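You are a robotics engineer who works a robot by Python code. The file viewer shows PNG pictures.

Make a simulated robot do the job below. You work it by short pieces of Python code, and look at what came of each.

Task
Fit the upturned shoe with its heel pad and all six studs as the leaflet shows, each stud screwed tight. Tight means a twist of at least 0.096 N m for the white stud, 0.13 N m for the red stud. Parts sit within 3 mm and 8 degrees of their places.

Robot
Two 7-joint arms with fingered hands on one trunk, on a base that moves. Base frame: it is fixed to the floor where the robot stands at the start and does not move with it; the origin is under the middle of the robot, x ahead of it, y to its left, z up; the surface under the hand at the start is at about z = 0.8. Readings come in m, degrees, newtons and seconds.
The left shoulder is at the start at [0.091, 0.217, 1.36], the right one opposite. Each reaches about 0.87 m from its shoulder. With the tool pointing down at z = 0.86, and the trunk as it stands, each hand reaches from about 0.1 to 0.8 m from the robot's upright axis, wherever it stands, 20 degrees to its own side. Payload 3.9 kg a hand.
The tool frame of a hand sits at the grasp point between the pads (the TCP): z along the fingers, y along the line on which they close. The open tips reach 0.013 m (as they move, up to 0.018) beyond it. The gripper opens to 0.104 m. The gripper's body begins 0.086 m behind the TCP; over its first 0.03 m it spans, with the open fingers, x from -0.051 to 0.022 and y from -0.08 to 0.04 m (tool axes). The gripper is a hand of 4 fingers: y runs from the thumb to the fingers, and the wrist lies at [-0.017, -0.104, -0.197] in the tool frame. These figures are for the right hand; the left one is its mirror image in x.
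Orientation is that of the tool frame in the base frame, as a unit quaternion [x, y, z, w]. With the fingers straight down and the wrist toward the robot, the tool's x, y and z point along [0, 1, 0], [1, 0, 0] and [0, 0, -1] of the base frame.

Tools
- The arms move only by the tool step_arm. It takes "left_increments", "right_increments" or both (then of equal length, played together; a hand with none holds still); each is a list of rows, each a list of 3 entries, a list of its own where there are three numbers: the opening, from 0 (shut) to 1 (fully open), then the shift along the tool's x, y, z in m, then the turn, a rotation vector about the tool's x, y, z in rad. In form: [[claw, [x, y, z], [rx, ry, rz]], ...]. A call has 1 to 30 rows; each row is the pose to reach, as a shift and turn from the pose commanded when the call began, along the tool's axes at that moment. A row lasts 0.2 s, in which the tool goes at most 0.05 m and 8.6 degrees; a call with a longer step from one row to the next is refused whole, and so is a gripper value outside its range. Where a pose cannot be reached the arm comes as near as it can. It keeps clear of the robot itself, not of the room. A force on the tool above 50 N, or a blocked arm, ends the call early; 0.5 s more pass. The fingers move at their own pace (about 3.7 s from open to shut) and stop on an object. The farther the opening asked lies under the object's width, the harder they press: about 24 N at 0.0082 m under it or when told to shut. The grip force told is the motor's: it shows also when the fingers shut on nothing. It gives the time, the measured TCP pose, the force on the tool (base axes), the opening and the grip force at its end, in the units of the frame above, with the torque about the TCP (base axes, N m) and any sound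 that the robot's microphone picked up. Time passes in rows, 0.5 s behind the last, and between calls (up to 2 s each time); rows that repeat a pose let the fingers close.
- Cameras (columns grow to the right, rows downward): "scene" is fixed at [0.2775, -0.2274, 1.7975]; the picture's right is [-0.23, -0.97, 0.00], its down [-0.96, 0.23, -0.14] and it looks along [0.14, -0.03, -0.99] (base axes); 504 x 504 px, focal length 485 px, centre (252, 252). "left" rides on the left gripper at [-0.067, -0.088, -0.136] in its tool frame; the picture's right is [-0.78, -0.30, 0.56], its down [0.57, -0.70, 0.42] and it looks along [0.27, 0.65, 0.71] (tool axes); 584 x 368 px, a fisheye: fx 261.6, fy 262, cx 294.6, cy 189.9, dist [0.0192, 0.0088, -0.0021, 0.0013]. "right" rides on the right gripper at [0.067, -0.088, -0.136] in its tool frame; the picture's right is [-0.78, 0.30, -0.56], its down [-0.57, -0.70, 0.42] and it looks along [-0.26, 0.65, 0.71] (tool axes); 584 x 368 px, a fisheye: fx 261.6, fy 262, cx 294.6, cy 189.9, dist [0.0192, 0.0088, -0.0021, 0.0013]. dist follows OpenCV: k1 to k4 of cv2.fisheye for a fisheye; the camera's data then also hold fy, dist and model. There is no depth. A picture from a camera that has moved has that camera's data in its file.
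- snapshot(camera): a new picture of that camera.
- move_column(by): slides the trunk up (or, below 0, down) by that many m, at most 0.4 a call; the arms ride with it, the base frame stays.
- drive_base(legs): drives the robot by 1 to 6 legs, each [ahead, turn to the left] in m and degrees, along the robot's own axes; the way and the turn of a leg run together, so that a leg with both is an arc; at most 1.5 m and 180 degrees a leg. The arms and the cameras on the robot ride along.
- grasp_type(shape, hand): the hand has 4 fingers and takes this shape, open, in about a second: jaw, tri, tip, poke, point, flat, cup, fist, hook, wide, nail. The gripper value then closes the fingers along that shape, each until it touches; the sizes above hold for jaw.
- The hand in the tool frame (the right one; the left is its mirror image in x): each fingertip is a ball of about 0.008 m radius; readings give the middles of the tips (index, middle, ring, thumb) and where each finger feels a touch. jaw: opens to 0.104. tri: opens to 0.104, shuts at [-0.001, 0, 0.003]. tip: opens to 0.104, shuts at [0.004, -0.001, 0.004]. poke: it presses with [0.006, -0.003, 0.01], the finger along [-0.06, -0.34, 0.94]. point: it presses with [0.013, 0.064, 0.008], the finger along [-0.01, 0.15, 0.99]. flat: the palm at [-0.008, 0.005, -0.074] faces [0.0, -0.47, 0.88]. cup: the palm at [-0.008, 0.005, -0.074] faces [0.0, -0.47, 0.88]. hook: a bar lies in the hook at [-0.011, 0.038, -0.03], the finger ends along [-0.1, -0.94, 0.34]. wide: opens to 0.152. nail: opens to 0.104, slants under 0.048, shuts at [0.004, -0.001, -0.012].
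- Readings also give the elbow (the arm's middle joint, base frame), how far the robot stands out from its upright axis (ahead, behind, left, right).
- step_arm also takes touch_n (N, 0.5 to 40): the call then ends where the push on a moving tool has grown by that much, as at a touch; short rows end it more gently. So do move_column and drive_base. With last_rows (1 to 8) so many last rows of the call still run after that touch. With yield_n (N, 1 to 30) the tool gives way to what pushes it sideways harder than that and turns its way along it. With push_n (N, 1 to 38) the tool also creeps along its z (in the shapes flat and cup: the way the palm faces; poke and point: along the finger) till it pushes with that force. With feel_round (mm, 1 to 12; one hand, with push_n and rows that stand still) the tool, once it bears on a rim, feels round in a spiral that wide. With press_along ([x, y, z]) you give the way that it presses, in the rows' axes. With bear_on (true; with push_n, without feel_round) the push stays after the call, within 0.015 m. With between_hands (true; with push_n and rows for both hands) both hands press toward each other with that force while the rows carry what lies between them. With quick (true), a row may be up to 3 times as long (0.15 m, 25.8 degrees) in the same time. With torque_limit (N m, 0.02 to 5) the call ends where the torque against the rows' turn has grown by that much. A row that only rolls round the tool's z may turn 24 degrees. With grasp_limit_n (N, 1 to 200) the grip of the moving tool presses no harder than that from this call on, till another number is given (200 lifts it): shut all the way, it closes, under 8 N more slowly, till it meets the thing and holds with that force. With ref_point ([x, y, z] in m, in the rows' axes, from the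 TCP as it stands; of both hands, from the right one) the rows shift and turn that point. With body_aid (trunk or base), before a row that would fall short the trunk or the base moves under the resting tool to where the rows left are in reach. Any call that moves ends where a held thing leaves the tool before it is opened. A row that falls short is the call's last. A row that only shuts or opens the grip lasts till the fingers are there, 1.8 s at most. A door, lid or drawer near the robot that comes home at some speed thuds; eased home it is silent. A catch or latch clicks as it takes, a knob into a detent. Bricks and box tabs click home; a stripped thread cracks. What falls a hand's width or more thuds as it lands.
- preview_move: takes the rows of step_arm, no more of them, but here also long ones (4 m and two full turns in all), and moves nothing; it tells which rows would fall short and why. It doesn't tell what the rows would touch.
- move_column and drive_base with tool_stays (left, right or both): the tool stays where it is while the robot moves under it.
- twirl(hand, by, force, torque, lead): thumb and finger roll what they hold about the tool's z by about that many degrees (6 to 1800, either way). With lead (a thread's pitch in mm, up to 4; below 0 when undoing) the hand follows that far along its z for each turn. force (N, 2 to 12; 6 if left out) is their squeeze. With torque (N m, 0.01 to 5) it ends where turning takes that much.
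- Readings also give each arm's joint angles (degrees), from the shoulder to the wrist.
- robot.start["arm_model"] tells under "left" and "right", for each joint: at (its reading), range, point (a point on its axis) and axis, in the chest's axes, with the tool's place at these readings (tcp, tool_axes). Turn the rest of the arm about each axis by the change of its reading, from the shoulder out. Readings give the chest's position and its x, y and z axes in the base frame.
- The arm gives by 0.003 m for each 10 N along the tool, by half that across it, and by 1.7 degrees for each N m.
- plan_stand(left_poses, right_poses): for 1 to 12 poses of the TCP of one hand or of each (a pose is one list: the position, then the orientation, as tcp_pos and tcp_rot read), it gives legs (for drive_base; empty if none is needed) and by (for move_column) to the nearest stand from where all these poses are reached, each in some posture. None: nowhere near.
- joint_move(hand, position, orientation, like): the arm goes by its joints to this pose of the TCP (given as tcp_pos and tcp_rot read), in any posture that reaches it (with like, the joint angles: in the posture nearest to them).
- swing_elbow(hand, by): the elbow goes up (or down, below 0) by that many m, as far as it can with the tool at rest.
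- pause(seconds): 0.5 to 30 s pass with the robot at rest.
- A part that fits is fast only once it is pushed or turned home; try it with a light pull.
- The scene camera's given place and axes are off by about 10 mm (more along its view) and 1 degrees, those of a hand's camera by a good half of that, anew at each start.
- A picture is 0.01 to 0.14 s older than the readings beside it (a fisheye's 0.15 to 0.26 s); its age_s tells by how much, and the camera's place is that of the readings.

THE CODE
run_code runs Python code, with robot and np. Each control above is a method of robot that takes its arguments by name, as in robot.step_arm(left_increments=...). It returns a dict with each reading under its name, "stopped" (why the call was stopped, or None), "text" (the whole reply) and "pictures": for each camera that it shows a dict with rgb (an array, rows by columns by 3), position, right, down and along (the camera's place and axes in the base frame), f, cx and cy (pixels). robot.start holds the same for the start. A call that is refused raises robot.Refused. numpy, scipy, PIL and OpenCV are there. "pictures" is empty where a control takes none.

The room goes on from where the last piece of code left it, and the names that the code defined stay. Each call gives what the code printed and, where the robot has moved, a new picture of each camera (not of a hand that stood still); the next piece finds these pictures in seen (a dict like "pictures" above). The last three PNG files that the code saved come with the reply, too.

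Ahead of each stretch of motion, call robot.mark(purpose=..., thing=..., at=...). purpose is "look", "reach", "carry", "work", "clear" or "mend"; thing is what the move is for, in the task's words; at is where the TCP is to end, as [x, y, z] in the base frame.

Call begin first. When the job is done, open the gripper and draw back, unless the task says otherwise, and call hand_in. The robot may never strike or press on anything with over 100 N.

Request:
begin()

```text
The code runs in /workdir/runs/start0.
t: 0.0
left_tcp_pos: [0.5035, -0.0381, 1.1917]
left_tcp_rot: [0.707, 0.707, 0.0, 0.0]
left_wrist_force: [-0.5, -0.3, 0.3]
left_torque: [-0.01, 0.04, 0.01]
left_finger_gap: 0.1039
left_gripper_force: 0.0
left_shape: jaw
left_fingertips: [[-0.0117, 0.0595, 0.0022], [0.0111, 0.0602, 0.0042], [0.0357, 0.0603, 0.0008], [-0.0003, -0.0603, 0.0013]]
left_joint angles: [89.2, 44.9, -68.3, 106.2, -117.8, 86.9, -100.2]
left_elbow: [0.3576, 0.3195, 1.3991]
right_tcp_pos: [0.3606, -0.3902, 1.2062]
right_tcp_rot: [0.707, 0.707, 0.0, 0.0]
right_wrist_force: [0.2, -0.1, 0.0]
right_torque: [0.0, -0.01, -0.01]
right_finger_gap: 0.104
right_gripper_force: 0.0
right_shape: jaw
right_fingertips: [[0.0122, 0.0593, 0.0024], [-0.0111, 0.0595, 0.0036], [-0.0351, 0.0588, 0.0002], [0.0001, -0.06, 0.001]]
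right_joint angles: [-2.4, 33.2, 52.9, 133.1, -123.0, 114.3, 172.5]
right_elbow: [0.0728, -0.3973, 1.1117]
trunk travel left (down, up): [-0.793, 0.147]
robot x, y, heading: [-0.0034, 0.001, 0.0]
stands out: [0.581, 0.235, 0.378, 0.508]
chest position: [0.0003, 0.0002, 1.3411]
chest axes: [[1.0, 0.0, -0.0002], [0.0, 1.0, 0.0001], [0.0002, -0.0001, 1.0]]
at 0 s; pictures: scene, right, left
```

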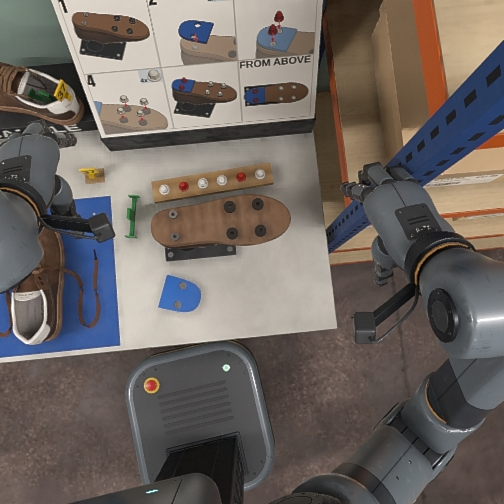

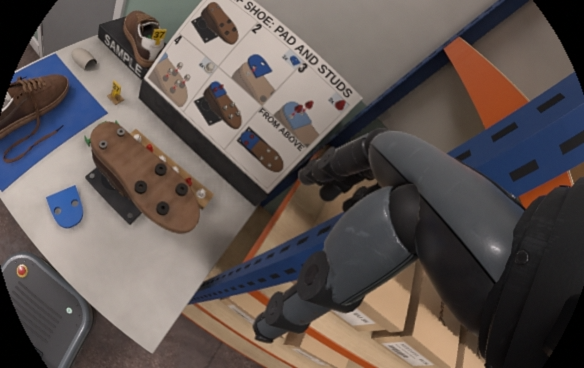

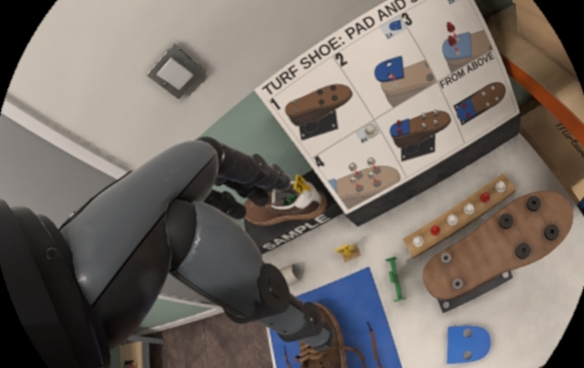

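```python
from PIL import Image
import cv2
print(robot.start.keys())
P=robot.start['pictures']
for k,v in P.items():
    print(k,{a:(b if a!='rgb' else b.shape) for a,b in v.items()})
def crop(p,box,s,name):
    im=Image.fromarray(p['rgb'] if isinstance(p,dict) else p).crop(box)
    im=im.resize((int(im.width*s),int(im.height*s)),Image.LANCZOS); im.save(name)
crop(P['scene'],(50,0,330,150),5,'a.png')
crop(P['scene'],(110,150,310,330),6,'b.png')
crop(P['left'],(250,0,584,368),4,'c.png')
print(robot.start['arm_model'])
```

```text
dict_keys(['stopped', 'text', 't', 'left_tcp_pos', 'left_tcp_rot', 'left_wrist_force', 'left_torque', 'left_finger_gap', 'left_gripper_force', 'left_shape', 'left_fingertips', 'left_joint angles', 'left_elbow', 'right_tcp_pos', 'right_tcp_rot', 'right_wrist_force', 'right_torque', 'right_finger_gap', 'right_gripper_force', 'right_shape', 'right_fingertips', 'right_joint angles', 'right_elbow', 'trunk travel left (down, up)', 'robot x, y, heading', 'stands out', 'chest position', 'chest axes', 'pictures', 'arm_model'])
scene {'position': array([ 0.2775, -0.2274,  1.7975]), 'right': array([-0.228 , -0.9737,  0.    ]), 'down': array([-0.9637,  0.2257, -0.1429]), 'along': array([ 0.1392, -0.0326, -0.9897]), 'f': 485.1, 'cx': 252.0, 'cy': 252.0, 'age_s': 0.123, 'rgb': (504, 504, 3)}
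right {'position': array([ 0.2707, -0.3231,  1.3445]), 'right': array([ 0.2972, -0.7757,  0.5569]), 'down': array([-0.7003, -0.5735, -0.4251]), 'along': array([ 0.649 , -0.2635, -0.7136]), 'f': 261.6, 'cx': 294.6, 'cy': 189.9, 'fy': 262.0, 'dist': array([ 0.0192,  0.0088, -0.0021,  0.0013]), 'model': 'fisheye', 'age_s': 0.197, 'rgb': (368, 584, 3)}
left {'position': array([ 0.4156, -0.1048,  1.3285]), 'right': array([-0.2962, -0.7763, -0.5564]), 'down': array([-0.7013,  0.5723, -0.4251]), 'along': array([ 0.6484,  0.2643, -0.714 ]), 'f': 261.6, 'cx': 294.6, 'cy': 189.9, 'fy': 262.0, 'dist': array([ 0.0192,  0.0088, -0.0021,  0.0013]), 'model': 'fisheye', 'age_s': 0.241, 'rgb': (368, 584, 3)}
{'left': {'at': [89.17, 44.93, -68.35, 106.19, -117.82, 86.94, -100.23], 'range': [[-66.0, 170.0], [-23.0, 147.0], [-147.0, 147.0], [2.0, 144.0], [-164.0, 164.0], [-115.0, 115.0], [-172.0, 172.0]], 'point': [[0.0698, 0.1537, 0.0001], [0.0903, 0.2172, 0.0194], [0.1671, 0.2561, 0.0303], [0.3593, 0.3203, 0.0587], [0.4072, 0.2185, 0.0702], [0.3991, -0.0201, 0.0487], [0.4322, -0.0202, 0.0048]], 'axis': [[0.0, -0.9554, -0.2954], [0.0144, -0.2954, 0.9553], [-0.885, -0.4485, -0.1253], [0.1584, -0.0367, -0.9867], [-0.1739, 0.9827, -0.0645], [0.7857, 0.1779, 0.5924], [-0.6021, 0.0001, 0.7985]], 'slides': [False, False, False, False, False, False, False], 'tcp': [0.5036, -0.037, -0.1478], 'tool_axes': [[-0.0001, 1.0, -0.0002], [1.0, 0.0001, 0.0003], [0.0003, -0.0002, -1.0]]}, 'right': {'at': [-2.35, 33.15, 52.89, 133.07, -123.05, 114.32, 172.46], 'range': [[-66.0, 170.0], [-23.0, 147.0], [-147.0, 147.0], [2.0, 144.0], [-164.0, 164.0], [-115.0, 115.0], [-172.0, 172.0]], 'point': [[0.0698, -0.1534, 0.0001], [0.069, -0.2229, 0.0001], [0.0655, -0.2703, -0.0724], [0.0758, -0.4011, -0.2295], [0.1391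, -0.4398, -0.1441], [0.2553, -0.4065, 0.063], [0.2884, -0.4065, 0.019]], 'axis': [[0.0, -0.9553, 0.2956], [-0.9992, 0.0121, 0.039], [-0.0393, -0.5467, -0.8364], [-0.79, -0.4955, 0.361], [0.4738, -0.1198, 0.8725], [0.1047, 0.9913, 0.0793], [0.6017, 0.0003, -0.7987]], 'slides': [False, False, False, False, False, False, False], 'tcp': [0.3597, -0.3896, -0.1336], 'tool_axes': [[-0.0001, 1.0, 0.0003], [1.0, 0.0001, -0.0001], [-0.0001, 0.0003, -1.0]]}}
at 0 s; pictures: a.png, b.png, c.png
```

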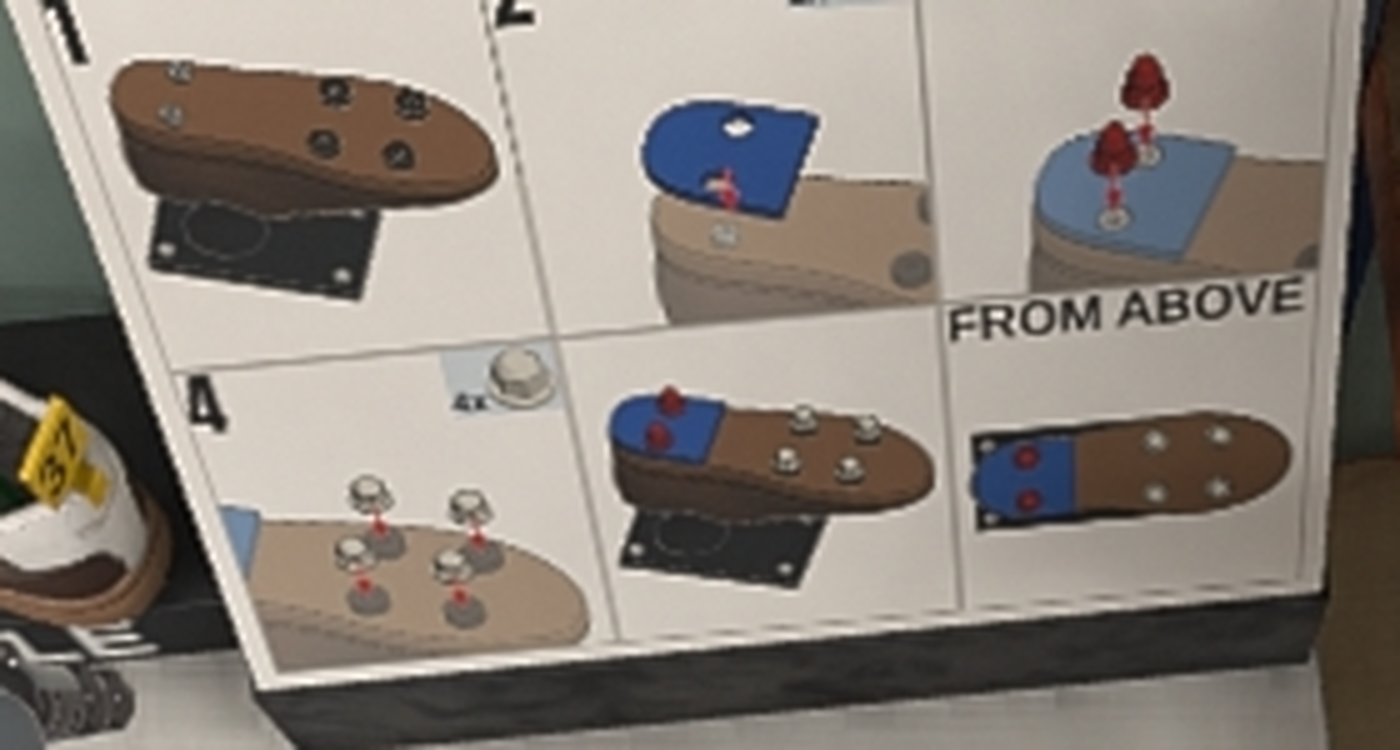

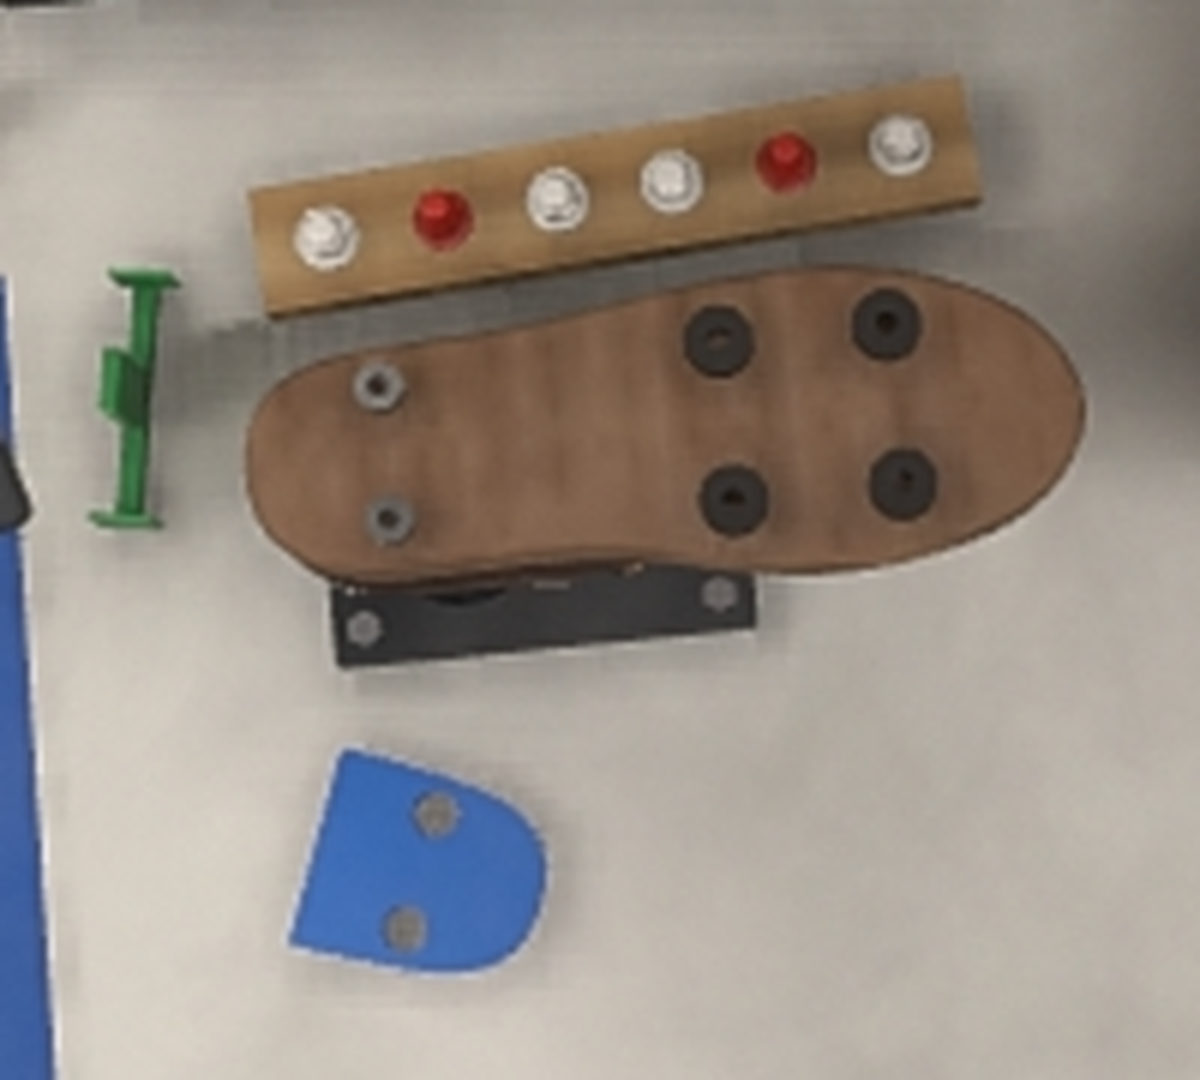

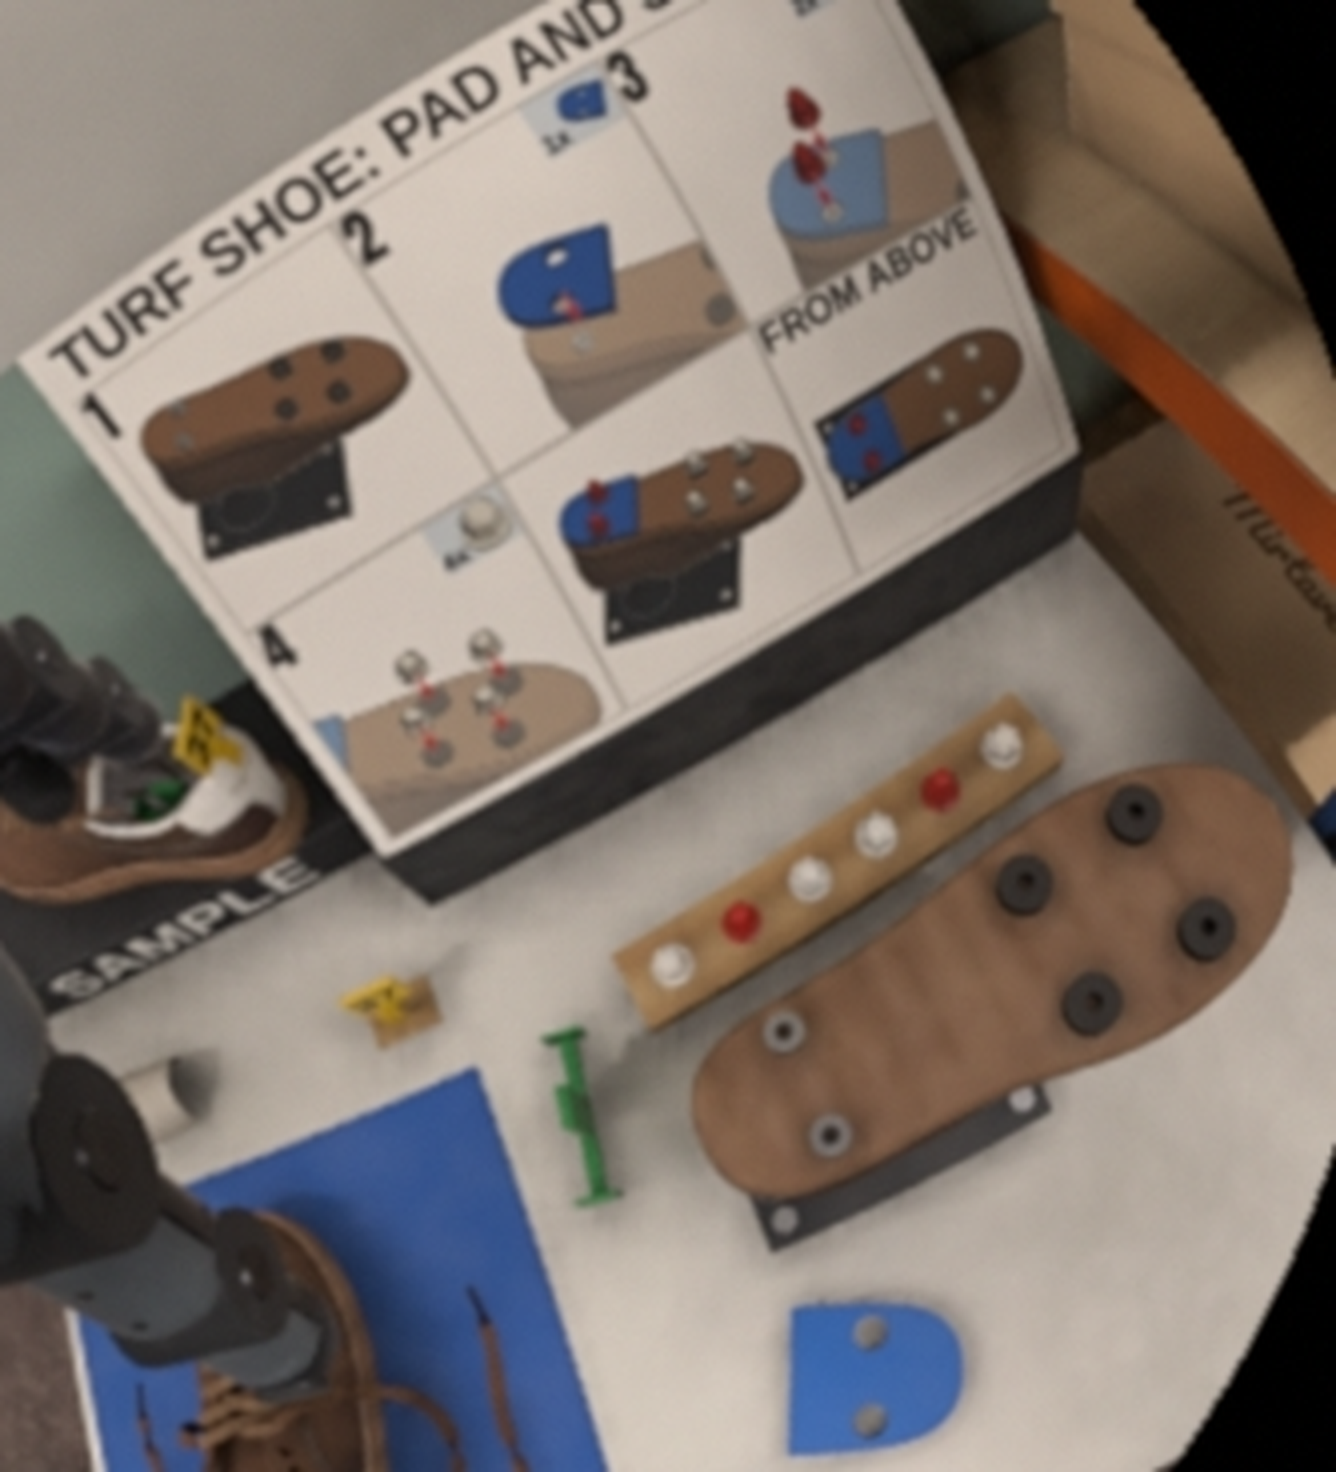

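```python
crop(P['right'],(130,0,380,210),5,'a.png')
crop(P['right'],(30,100,240,250),6,'b.png')
r=robot.snapshot(camera='scene'); print(r.keys()); print(r['text'])
d=r['pictures']['scene']['rgb'].astype(float)-P['scene']['rgb']; print(d.std())
```

```text
dict_keys(['stopped', 'text', 'taken', 'pictures'])
taken
1.0970119616502612
at 0 s; pictures: a.png, b.png
```

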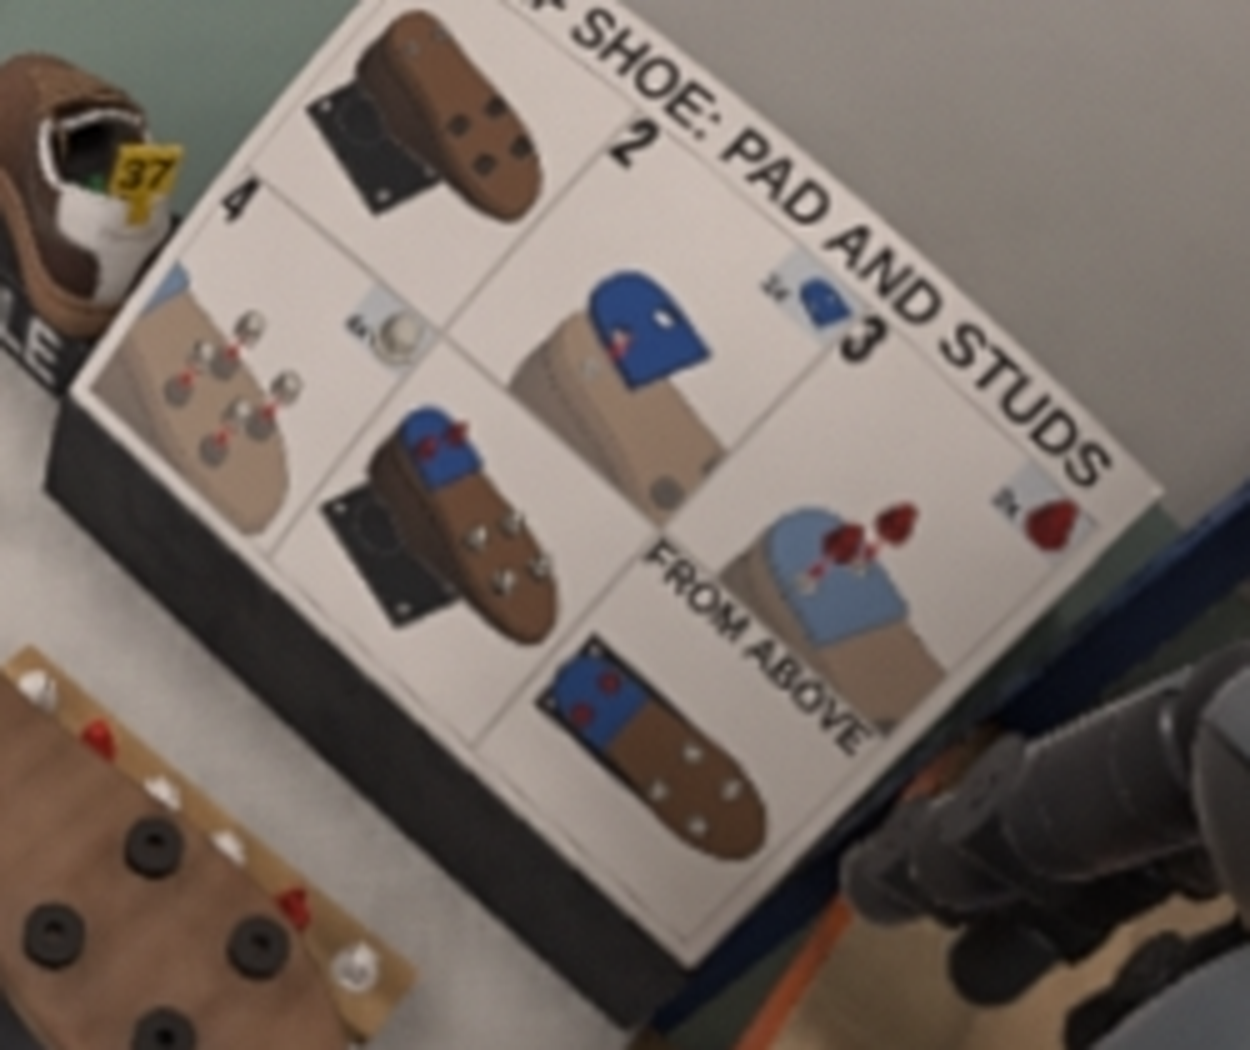

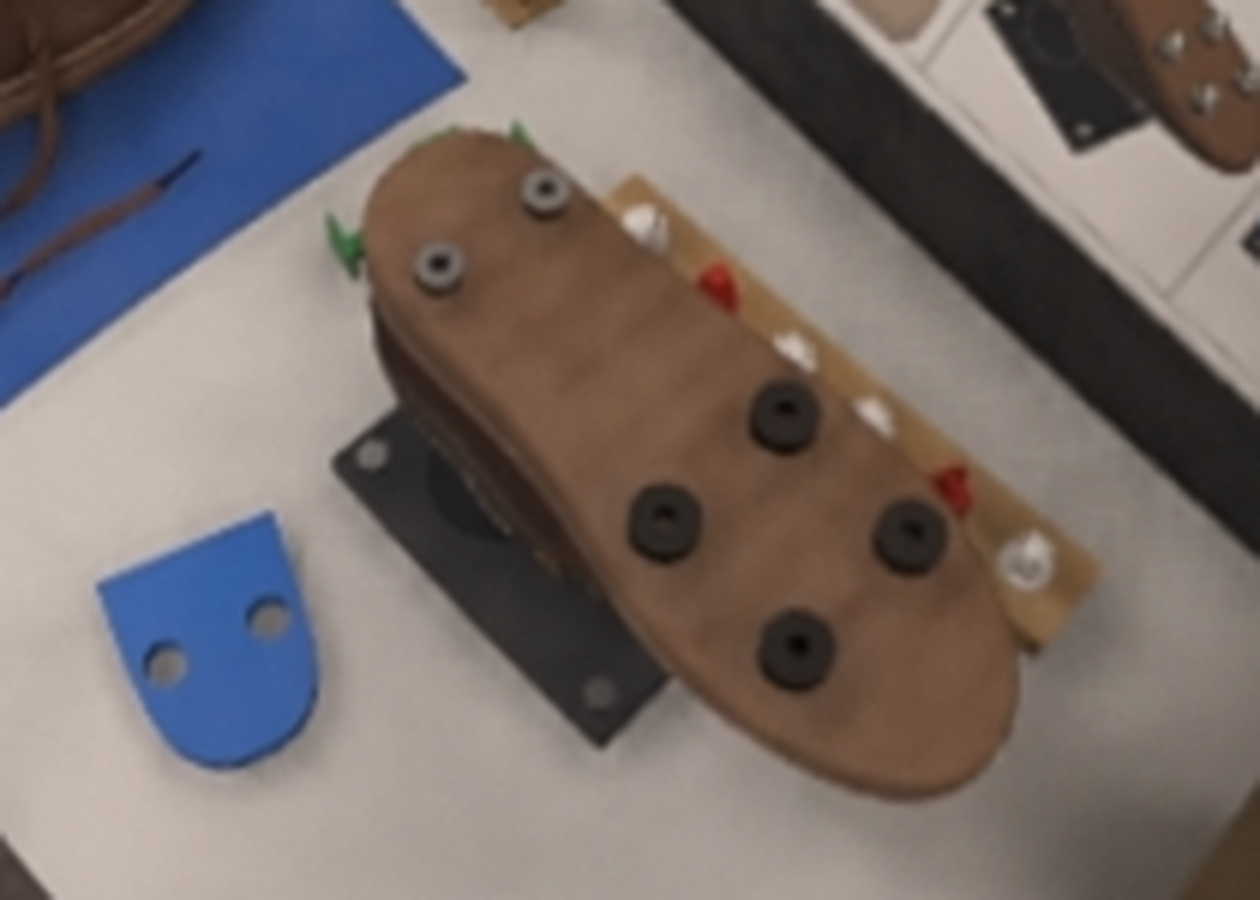

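```python
from scipy.spatial.transform import Rotation as Rot, Slerp
from scipy.optimize import least_squares
np.set_printoptions(precision=4,suppress=True,linewidth=160)
def camR(p):
    M=np.array([p['right'],p['down'],p['along']]).T
    u,s,vt=np.linalg.svd(M); return u@vt
def campose(p,c=None):
    R=camR(p); t=np.array(p['position'],float)
    if c is not None:
        t=t+R@c[:3]; R=R@Rot.from_rotvec(c[3:6]).as_matrix()
    return R,t
def proj(p,X,c=None):
    R,t=campose(p,c); X=np.atleast_2d(X); Y=(X-t)@R
    if p.get('model')=='fisheye':
        r=np.hypot(Y[:,0],Y[:,1]); th=np.arctan2(r,Y[:,2]); k=p['dist']
        td=th*(1+k[0]*th**2+k[1]*th**4+k[2]*th**6+k[3]*th**8)
        return np.c_[p['cx']+p['f']*td*Y[:,0]/r, p['cy']+p['fy']*td*Y[:,1]/r]
    return np.c_[p['cx']+p['f']*Y[:,0]/Y[:,2], p['cy']+p['f']*Y[:,1]/Y[:,2]]
def ray(p,uv,c=None):
    R,t=campose(p,c)
    if p.get('model')=='fisheye':
        x=(uv[0]-p['cx'])/p['f']; y=(uv[1]-p['cy'])/p['fy']; td=np.hypot(x,y); th=td; k=p['dist']
        for i in range(20): th=td/(1+k[0]*th**2+k[1]*th**4+k[2]*th**6+k[3]*th**8)
        d=np.array([np.sin(th)*x/td,np.sin(th)*y/td,np.cos(th)])
    else:
        d=np.array([(uv[0]-p['cx'])/p['f'],(uv[1]-p['cy'])/p['f'],1]); d/=np.linalg.norm(d)
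    return t,R@d
def onz(p,uv,z,c=None):
    t,d=ray(p,uv,c); return t+d*(z-t[2])/d[2]
def un(d,box,s): return {k:np.array([box[0]+v[0]/s-0.5,box[1]+v[1]/s-0.5]) for k,v in d.items()}
oS=un(dict(H1=(379,385),H2=(389,519),F1=(717,339),F2=(733,497),F3=(886,322),F4=(903,481),S1=(326,236),S2=(441,215),S3=(557,198),S4=(671,180),S5=(786,160),S6=(900,144),Pa=(436,814),Pb=(404,929),Pc=(343,748),Pd=(290,942),B1=(364,628),B2=(719,593),C1=(338,668),C2=(757,627),T1=(248,190),T2=(962,74),T3=(983,198),T4=(268,315)),(110,150),6)
oL=un(dict(H1=(783,1030),H2=(829,1135),F1=(1026,884),F2=(1094,1000),F3=(1136,810),F4=(1208,927),S1=(671,963),S2=(741,920),S3=(809,877),S4=(876,833),S5=(939,788),S6=(1001,745),Pa=(870,1333),Pb=(871,1420),Pc=(792,1305),Pd=(788,1455),B1=(785,1220),B2=(1022,1099),C1=(775,1251),C2=(1050,1110),T1=(612,958),T2=(1015,692),T3=(1065,760),T4=(650,1030)),(250,0),4)
oR=un(dict(H1=(546,189),H2=(439,264),F1=(785,409),F2=(665,515),F3=(912,530),F4=(797,644),Pa=(268,617),Pb=(165,664),Pc=(273,511),Pd=(97,586),B1=(372,455),B2=(598,692),C1=(332,463),C2=(602,748),T1=(635,174),T2=(1102,570),T3=(1040,645),S6=(1026,561)),(30,100),6)
views=[('scene',P['scene'],oS),('left',P['left'],oL),('right',P['right'],oR)]
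def bundle(views,X0=None,extra=None,sig=0.5):
    names=sorted({k for v in views for k in v[2]})
    cams=['scene','left','right']
    x0=[np.zeros(18)]
    for n in names:
        if X0 and n in X0: x0.append(X0[n])
        else:
            v=[v for v in views if n in v[2]][0]; x0.append(onz(v[1],v[2][n],0.85))
    x0=np.concatenate(x0)
    def unp(x): return {c:x[6*i:6*i+6] for i,c in enumerate(cams)},{n:x[18+3*i:21+3*i] for i,n in enumerate(names)}
    def f(x):
        C,X=unp(x); r=[]
        for cn,p,o in views:
            ks=list(o); r.append(((proj(p,np.array([X[k] for k in ks]),C[cn])-np.array([o[k] for k in ks]))/sig).ravel())
        for cn in cams:
            s=1 if cn=='scene' else 0.55
            r.append(C[cn][:3]/(np.array([.006,.006,.01])*s)); r.append(C[cn][3:]/(np.radians(.7)*s))
        if extra: r.append(extra(C,X))
        return np.concatenate(r)
    s=least_squares(f,x0,loss='soft_l1',x_scale=0.01)
    C,X=unp(s.x); 
    cov=np.linalg.pinv(s.jac.T@s.jac); sd=unp(np.sqrt(np.diag(cov)))
    return C,X,s,sd
C,X,s,sd=bundle(views)
print(C,np.sqrt(np.mean(s.fun**2)))
for k in X: print(k,X[k],sd[1][k])
```

```text
{'scene': array([-0.0071, -0.0069, -0.0006, -0.0095,  0.0054, -0.0009]), 'left': array([ 0.0007, -0.0034, -0.0011, -0.001 , -0.0081,  0.0038]), 'right': array([-0.003 ,  0.0024, -0.0044,  0.0034,  0.0047, -0.0038])} 0.3939188741525912
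B1 [ 0.4482 -0.0927  0.807 ] [0.0058 0.0054 0.0134]
B2 [ 0.4319 -0.2138  0.8083] [0.0057 0.0046 0.0132]
C1 [ 0.4379 -0.0811  0.8018] [0.0057 0.0055 0.0136]
C2 [ 0.4197 -0.2244  0.7965] [0.0057 0.0046 0.0136]
F1 [ 0.4866 -0.2314  0.9479] [0.0057 0.0041 0.0097]
F2 [ 0.4391 -0.2255  0.9475] [0.0052 0.0041 0.0096]
F3 [ 0.4806 -0.282   0.9474] [0.0057 0.0043 0.0097]
F4 [ 0.4324 -0.2756  0.9463] [0.0052 0.0042 0.0097]
H1 [ 0.4969 -0.1298  0.9461] [0.0058 0.0044 0.0098]
H2 [ 0.4566 -0.1242  0.9453] [0.0053 0.0044 0.0097]
Pa [ 0.381  -0.102   0.7998] [0.0053 0.0052 0.0133]
Pb [ 0.345  -0.0841  0.8   ] [0.0051 0.0054 0.0133]
Pc [ 0.4111 -0.0762  0.7992] [0.0055 0.0055 0.0135]
Pd [ 0.3493 -0.0443  0.7983] [0.0051 0.0059 0.0134]
S1 [ 0.5851 -0.1088  0.8136] [0.0089 0.0055 0.0187]
S2 [ 0.5822 -0.1495  0.8163] [0.0083 0.0051 0.0162]
S3 [ 0.5799 -0.1899  0.8146] [0.008  0.0049 0.0151]
S4 [ 0.5764 -0.2299  0.817 ] [0.0079 0.0048 0.0144]
S5 [ 0.5751 -0.2705  0.8151] [0.0078 0.005  0.0142]
S6 [ 0.5723 -0.3111  0.8129] [0.0078 0.0051 0.0136]
T1 [ 0.6085 -0.0848  0.8075] [0.0084 0.0058 0.0143]
T2 [ 0.5912 -0.3381  0.8101] [0.0083 0.0054 0.014 ]
T3 [ 0.547  -0.3341  0.8094] [0.0075 0.0052 0.0138]
T4 [ 0.5653 -0.0819  0.8019] [0.0091 0.006  0.0222]
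at 0 s; pictures: none, as the robot has not moved
```

```python
crop(P['scene'],(0,0,504,504),2.5,'a.png')
crop(P['right'],(0,0,584,368),2.5,'b.png')
crop(P['left'],(0,0,584,368),2.5,'c.png')
```

```text
at 0 s; pictures: a.png, b.png, c.png
```

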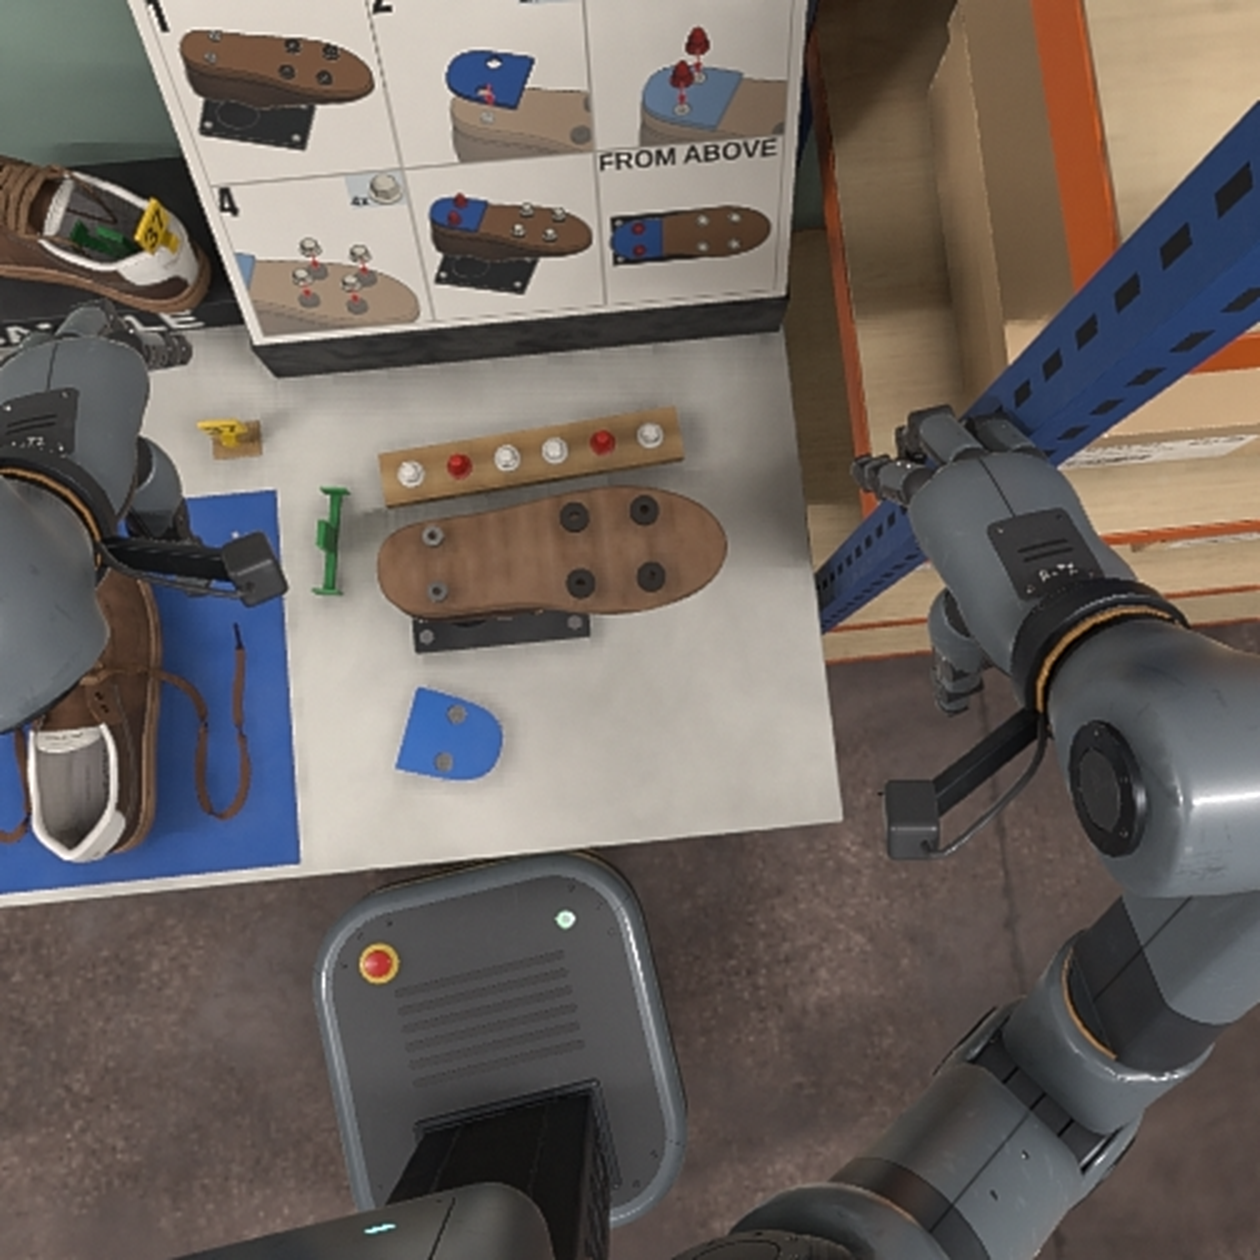

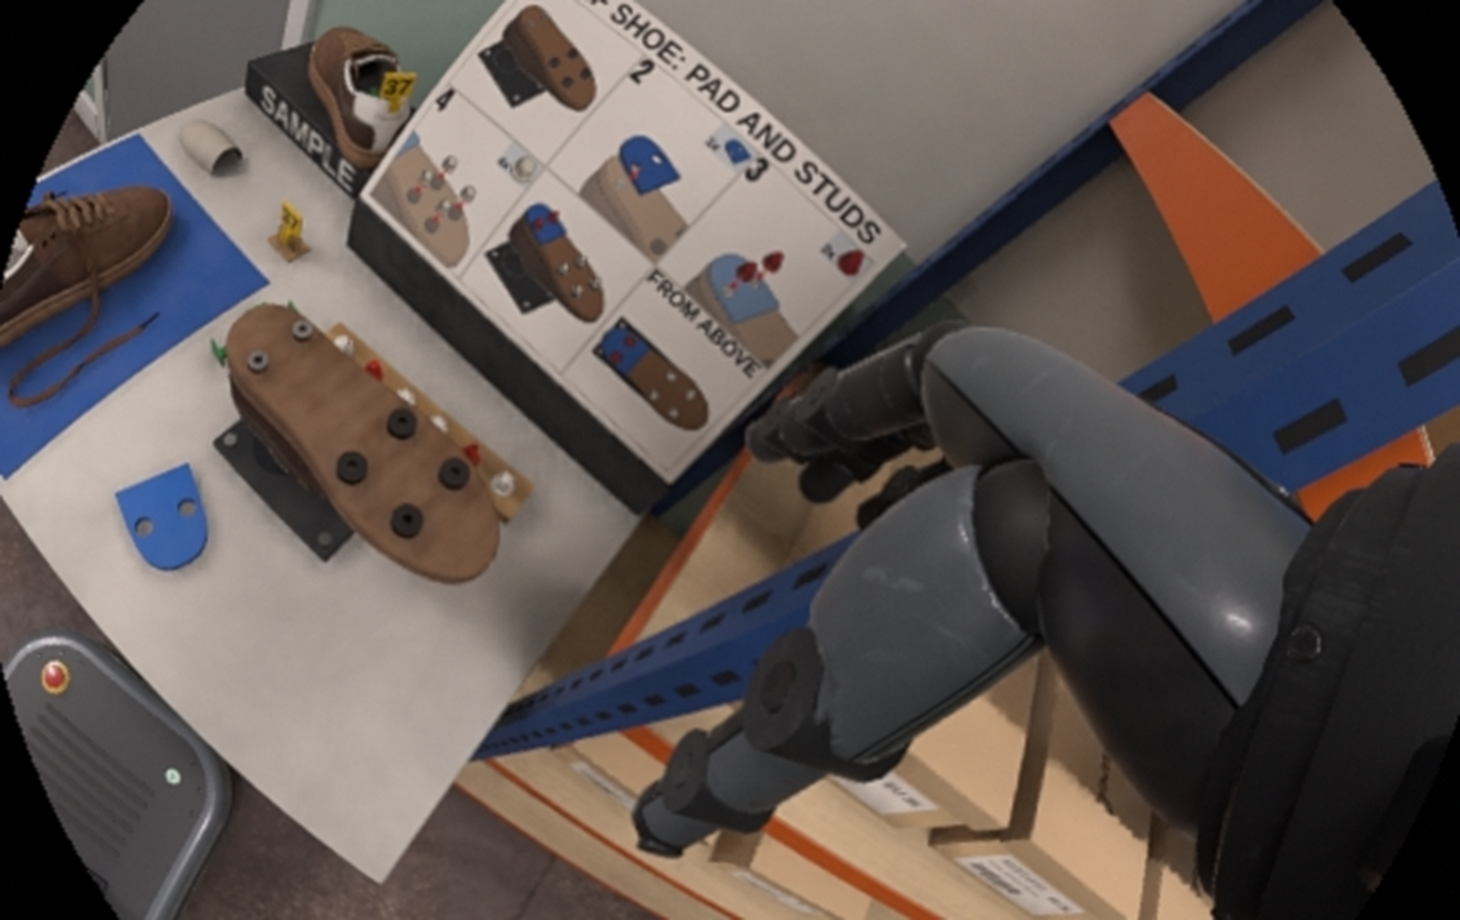

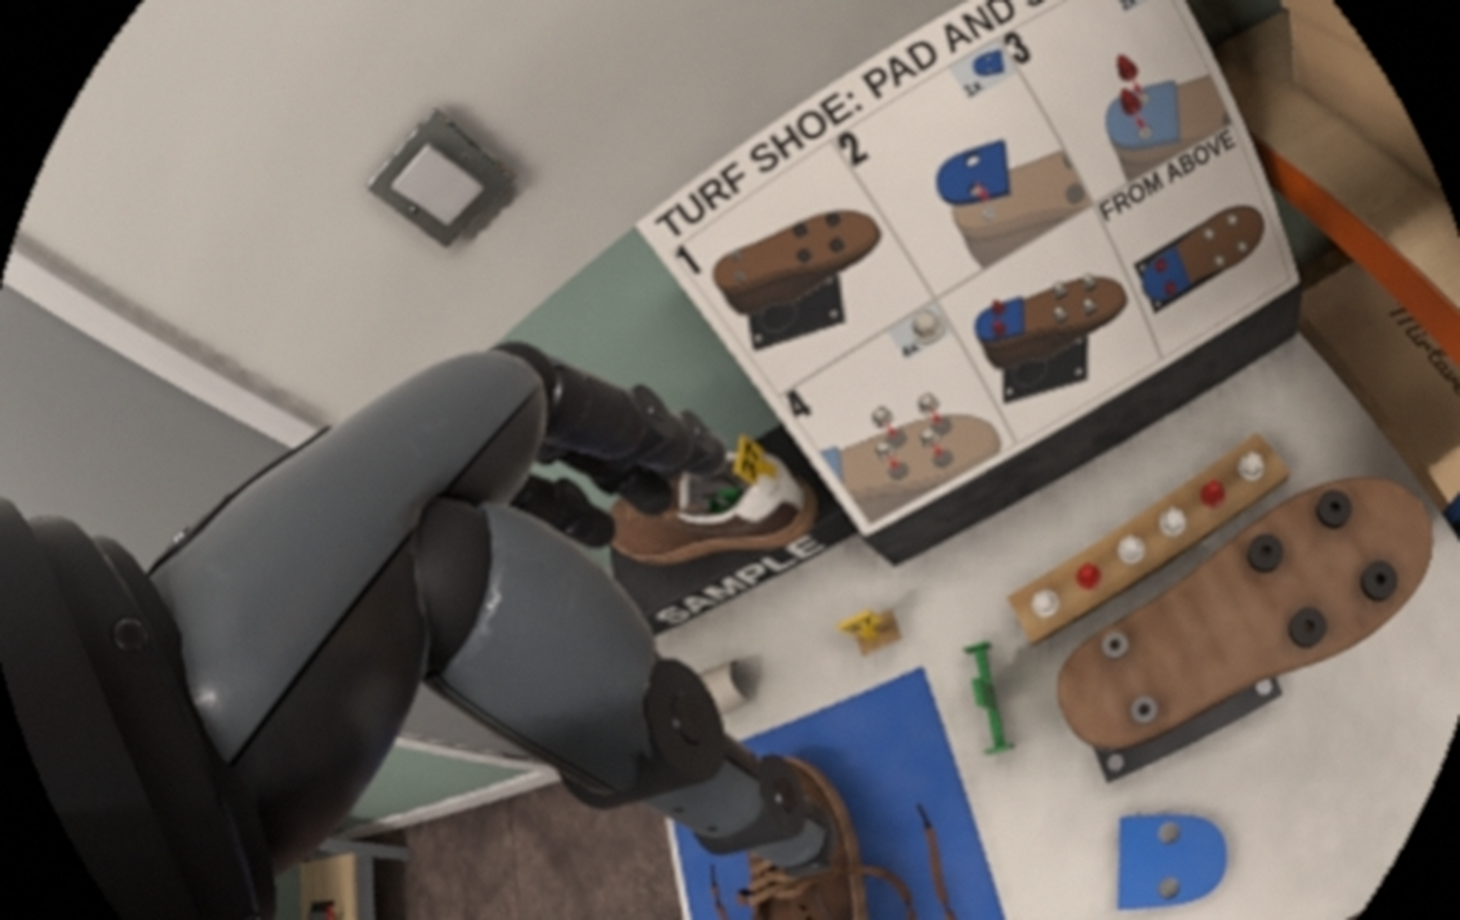

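```python
def tri(obs):
    A=np.zeros((3,3));b=np.zeros(3)
    for p,uv,c in obs:
        t,d=ray(p,uv,c); M=np.eye(3)-np.outer(d,d); A+=M; b+=M@t
    return np.linalg.solve(A,b)
u=lambda x,y:np.array([x,y])/2.5-0.5
S_=lambda x,y:(P['scene'],u(x,y),C['scene']); R_=lambda x,y:(P['right'],u(x,y),C['right']); L_=lambda x,y:(P['left'],u(x,y),C['left'])
print('leaf BL',tri([S_(253,345),R_(360,197),L_(867,535)]))
print('leaf BR',tri([S_(786,295),R_(670,484),L_(1299,282)]))
print('leaf baseL',tri([S_(277,377),R_(347,243),L_(893,565)]))
print('leaf baseR',tri([S_(782,331),R_(640,516),L_(1298,332)]))
print('leaf mid',tri([S_(597,151),R_(655,262),L_(1093,209)]))
print('leaf mid2',tri([S_(403,168),R_(545,165),L_(937,297)]))
def azim(o):
    t,d=ray(*o); return t[:2],d[:2]/np.linalg.norm(d[:2])
for o in [S_(1260,100),S_(1000,380),S_(1260,235),S_(1260,335),S_(1060,465),R_(1440,180),R_(1130,378),R_(700,610),R_(1458,255),R_(1458,410),R_(700,710)]:
    t,d=azim(o); print(t,np.degrees(np.arctan2(d[1],d[0])))
def isect(a,b):
    t1,d1=azim(a);t2,d2=azim(b); s=np.linalg.solve(np.array([d1,-d2]).T,t2-t1); return t1+s[0]*d1
print('post',isect(S_(1260,100),R_(1130,378)),isect(S_(1260,235),R_(1458,255)),isect(S_(1260,335),R_(1458,410)))
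print('table corner',tri([S_(843,821),R_(381,884)]))
ub=lambda x,y:np.array([110+x/6-.5,150+y/6-.5])
sole=np.array([onz(P['scene'],ub(*q),0.941,C['scene']) for q in [(245,460),(270,385),(340,355),(480,335),(600,310),(700,282),(850,264),(980,285),(1060,340),(1086,410),(1050,485),(950,550),(800,575),(700,560),(600,547),(480,562),(380,580),(300,565),(260,520)]])
print(sole[:,:2])
AM=robot.start['arm_model']; chest0=np.array(robot.start['chest position'])
def fk(h,q,dz=0):
    m=AM[h]; R=np.eye(3); t=np.zeros(3); pts=[]
    for i in range(7):
        a=np.array(m['axis'][i]); a/=np.linalg.norm(a); p=np.array(m['point'][i])
        pts.append(R@p+t)
        Ri=Rot.from_rotvec(a*np.radians(q[i]-m['at'][i])).as_matrix()
        t=t+R@(p-Ri@p); R=R@Ri
    off=chest0+[0,0,dz]
    return R@np.array(m['tcp'])+t+off, R@np.array(m['tool_axes']).T, np.array(pts)+off
R0=np.array([[0,1,0],[1,0,0],[0,0,-1.]]).T
def Rpsi(psi): return Rot.from_euler('z',psi,degrees=True).as_matrix()@R0
def ik(h,p,R,q0,dz=0,w=1e-4):
    rg=np.array(AM[h]['range']); q0=np.clip(q0,rg[:,0]+.01,rg[:,1]-.01); mid=rg.mean(1); hw=(rg[:,1]-rg[:,0])/2
    def f(q):
        t,Rq,_=fk(h,q,dz); return np.r_[t-p,0.2*Rot.from_matrix(Rq@R.T).as_rotvec(),w*(q-q0),3e-3*((q-mid)/hw)**5]
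    s=least_squares(f,q0,bounds=(rg[:,0],rg[:,1])); return s.x,np.linalg.norm(s.fun[:6])
def follow(h,way,q,dz=0,n=6):
    for (p0,a0),(p1,a1) in zip(way[:-1],way[1:]):
        worst=0
        for s in np.linspace(0,1,n+1)[1:]:
            q,e=ik(h,np.array(p0)*(1-s)+np.array(p1)*s,Rpsi(a0*(1-s)+a1*s),q,dz); worst=max(worst,e)
        pts=fk(h,q,dz)[2]; print(p1,a1,q.round(0),'err',round(e,4),round(worst,4),'elbow',pts[3].round(2),'wrist',pts[5].round(2))
    return q
q0=np.array(AM['right']['at'])
print('A'); follow('right',[((.36,-.39,1.206),0),((.35,-.12,.95),63),((.363,-.093,.81),63),((.36,-.1,.99),100),((.42,-.11,.99),180),((.477,-.127,.955),262),((.58,-.15,.99),270),((.58,-.15,.82),270),((.572,-.31,.82),270),((.432,-.275,.96),270)],q0)
print('B'); follow('right',[((.36,-.39,1.206),0),((.35,-.2,1.0),120),((.35,-.1,.9),243),((.363,-.093,.81),243),((.36,-.1,.9),220),((.42,-.11,.99),120),((.477,-.127,.955),82),((.58,-.15,.99),112),((.58,-.15,.82),112),((.572,-.31,.82),112),((.432,-.275,.96),112)],q0)
```

```text
leaf BL [ 0.7006 -0.0154  0.867 ]
leaf BR [ 0.6443 -0.4395  0.868 ]
leaf baseL [ 0.6992 -0.0124  0.798 ]
leaf baseR [ 0.6403 -0.4435  0.8005]
leaf mid [ 0.7312 -0.3035  0.992 ]
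leaf mid2 [ 0.7462 -0.1694  0.9965]
[ 0.2857 -0.222 ] -55.86131575433507
[ 0.2857 -0.222 ] -55.57218960129713
[ 0.2857 -0.222 ] -62.042788329647166
[ 0.2857 -0.222 ] -67.5270212980739
[ 0.2857 -0.222 ] -66.28497826068805
[ 0.2653 -0.321 ] -35.660681392557294
[ 0.2653 -0.321 ] -35.47079906594825
[ 0.2653 -0.321 ] -34.70087079095112
[ 0.2653 -0.321 ] -40.82425323157971
[ 0.2653 -0.321 ] -50.278748684414964
[ 0.2653 -0.321 ] -49.14698307680579
post [ 0.4347 -0.4417] [ 0.4001 -0.4375] [ 0.3876 -0.4682]
table corner [ 0.2231 -0.3928  0.788 ]
[[ 0.4842 -0.0858]
 [ 0.505  -0.0977]
 [ 0.5092 -0.1201]
 [ 0.5057 -0.1623]
 [ 0.505  -0.1992]
 [ 0.5066 -0.2305]
 [ 0.5018 -0.2759]
 [ 0.4866 -0.3126]
 [ 0.4646 -0.3322]
 [ 0.4419 -0.3347]
 [ 0.4222 -0.3187]
 [ 0.4098 -0.285 ]
 [ 0.4126 -0.2397]
 [ 0.4238 -0.2117]
 [ 0.4344 -0.1835]
 [ 0.4381 -0.1477]
 [ 0.4395 -0.1176]
 [ 0.4494 -0.0954]
 [ 0.4654 -0.0865]]
A
(0.35, -0.12, 0.95) 63 [ -18.   24.   -6.  123. -130.   77.  129.] err 0.0 0.0001 elbow [ 0.   -0.34  1.08] wrist [ 0.32 -0.22  1.15]
(0.363, -0.093, 0.81) 63 [ -15.   21.  -16.   98. -131.   57.  118.] err 0.0 0.0 elbow [ 0.02 -0.32  1.07] wrist [ 0.33 -0.19  1.01]
(0.36, -0.1, 0.99) 100 [   4.   37.  -17.  113. -108.   89.  112.] err 0.0 0.0 elbow [ 0.12 -0.39  1.11] wrist [ 0.39 -0.2   1.19]
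(0.42, -0.11, 0.99) 180 [ 50.  40. -59.  81. -89. 108.  48.] err 0.0001 0.0001 elbow [ 0.31 -0.36  1.22] wrist [ 0.52 -0.09  1.19]
(0.477, -0.127, 0.955) 262 [  81.   36. -100.   83. -101.   96.  -17.] err 0.0 0.0001 elbow [ 0.37 -0.29  1.33] wrist [ 0.47 -0.02  1.15]
(0.58, -0.15, 0.99) 270 [  88.   34. -105.   67.  -98.   91.  -39.] err 0.0 0.0 elbow [ 0.38 -0.27  1.36] wrist [ 0.56 -0.05  1.19]
(0.58, -0.15, 0.82) 270 [  69.   14. -107.   34. -105.   78.  -44.] err 0.0001 0.0001 elbow [ 0.35 -0.21  1.24] wrist [ 0.56 -0.05  1.02]
(0.572, -0.31, 0.82) 270 [  67.   37. -108.   51. -109.   70.  -47.] err 0.0 0.0001 elbow [ 0.35 -0.32  1.26] wrist [ 0.56 -0.21  1.02]
(0.432, -0.275, 0.96) 270 [  82.   63. -109.  107. -111.   86.  -24.] err 0.0 0.0001 elbow [ 0.31 -0.41  1.38] wrist [ 0.42 -0.17  1.16]
B
(0.35, -0.2, 1.0) 120 [  3.  46. -11. 108. -96. 101.  87.] err 0.0001 0.0001 elbow [ 0.11 -0.43  1.14] wrist [ 0.42 -0.28  1.2 ]
(0.35, -0.1, 0.9) 243 [  59.   33.  -88.   92. -108.  104.   12.] err 0.0001 0.0001 elbow [ 0.33 -0.31  1.23] wrist [0.38 0.   1.1 ]
(0.363, -0.093, 0.81) 243 [  61.   23. -101.   72. -104.   90.    7.] err 0.0 0.0 elbow [ 0.34 -0.26  1.21] wrist [0.4  0.01 1.01]
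(0.36, -0.1, 0.9) 220 [ 68.  35. -98.  85. -87.  91.  25.] err 0.0 0.0 elbow [ 0.35 -0.31  1.27] wrist [ 0.43 -0.02  1.1 ]
(0.42, -0.11, 0.99) 120 [ 60.  65. -83.  96. -58.  60.  86.] err 0.0001 0.0001 elbow [ 0.28 -0.44  1.31] wrist [ 0.49 -0.19  1.19]
(0.477, -0.127, 0.955) 82 [ 55.  68. -85.  95. -59.  36. 110.] err 0.0 0.0 elbow [ 0.26 -0.45  1.3 ] wrist [ 0.48 -0.23  1.15]
(0.58, -0.15, 0.99) 112 [ 65.  47. -82.  55. -49.  73.  74.] err 0.0001 0.0001 elbow [ 0.33 -0.37  1.28] wrist [ 0.63 -0.24  1.19]
(0.58, -0.15, 0.82) 112 [ 55.  18. -95.   8. -35.  74.  49.] err 0.0054 0.0054 elbow [ 0.32 -0.24  1.18] wrist [ 0.63 -0.24  1.02]
(0.572, -0.31, 0.82) 112 [  57.   31. -147.   14.   19.   77.   33.] err 0.0145 0.0145 elbow [ 0.31 -0.32  1.2 ] wrist [ 0.61 -0.39  1.03]
(0.432, -0.275, 0.96) 112 [  78.   78. -122.   91.  -29.   54.   53.] err 0.0001 0.0004 elbow [ 0.24 -0.46  1.38] wrist [ 0.49 -0.37  1.16]
at 0 s; pictures: none, as the robot has not moved
```

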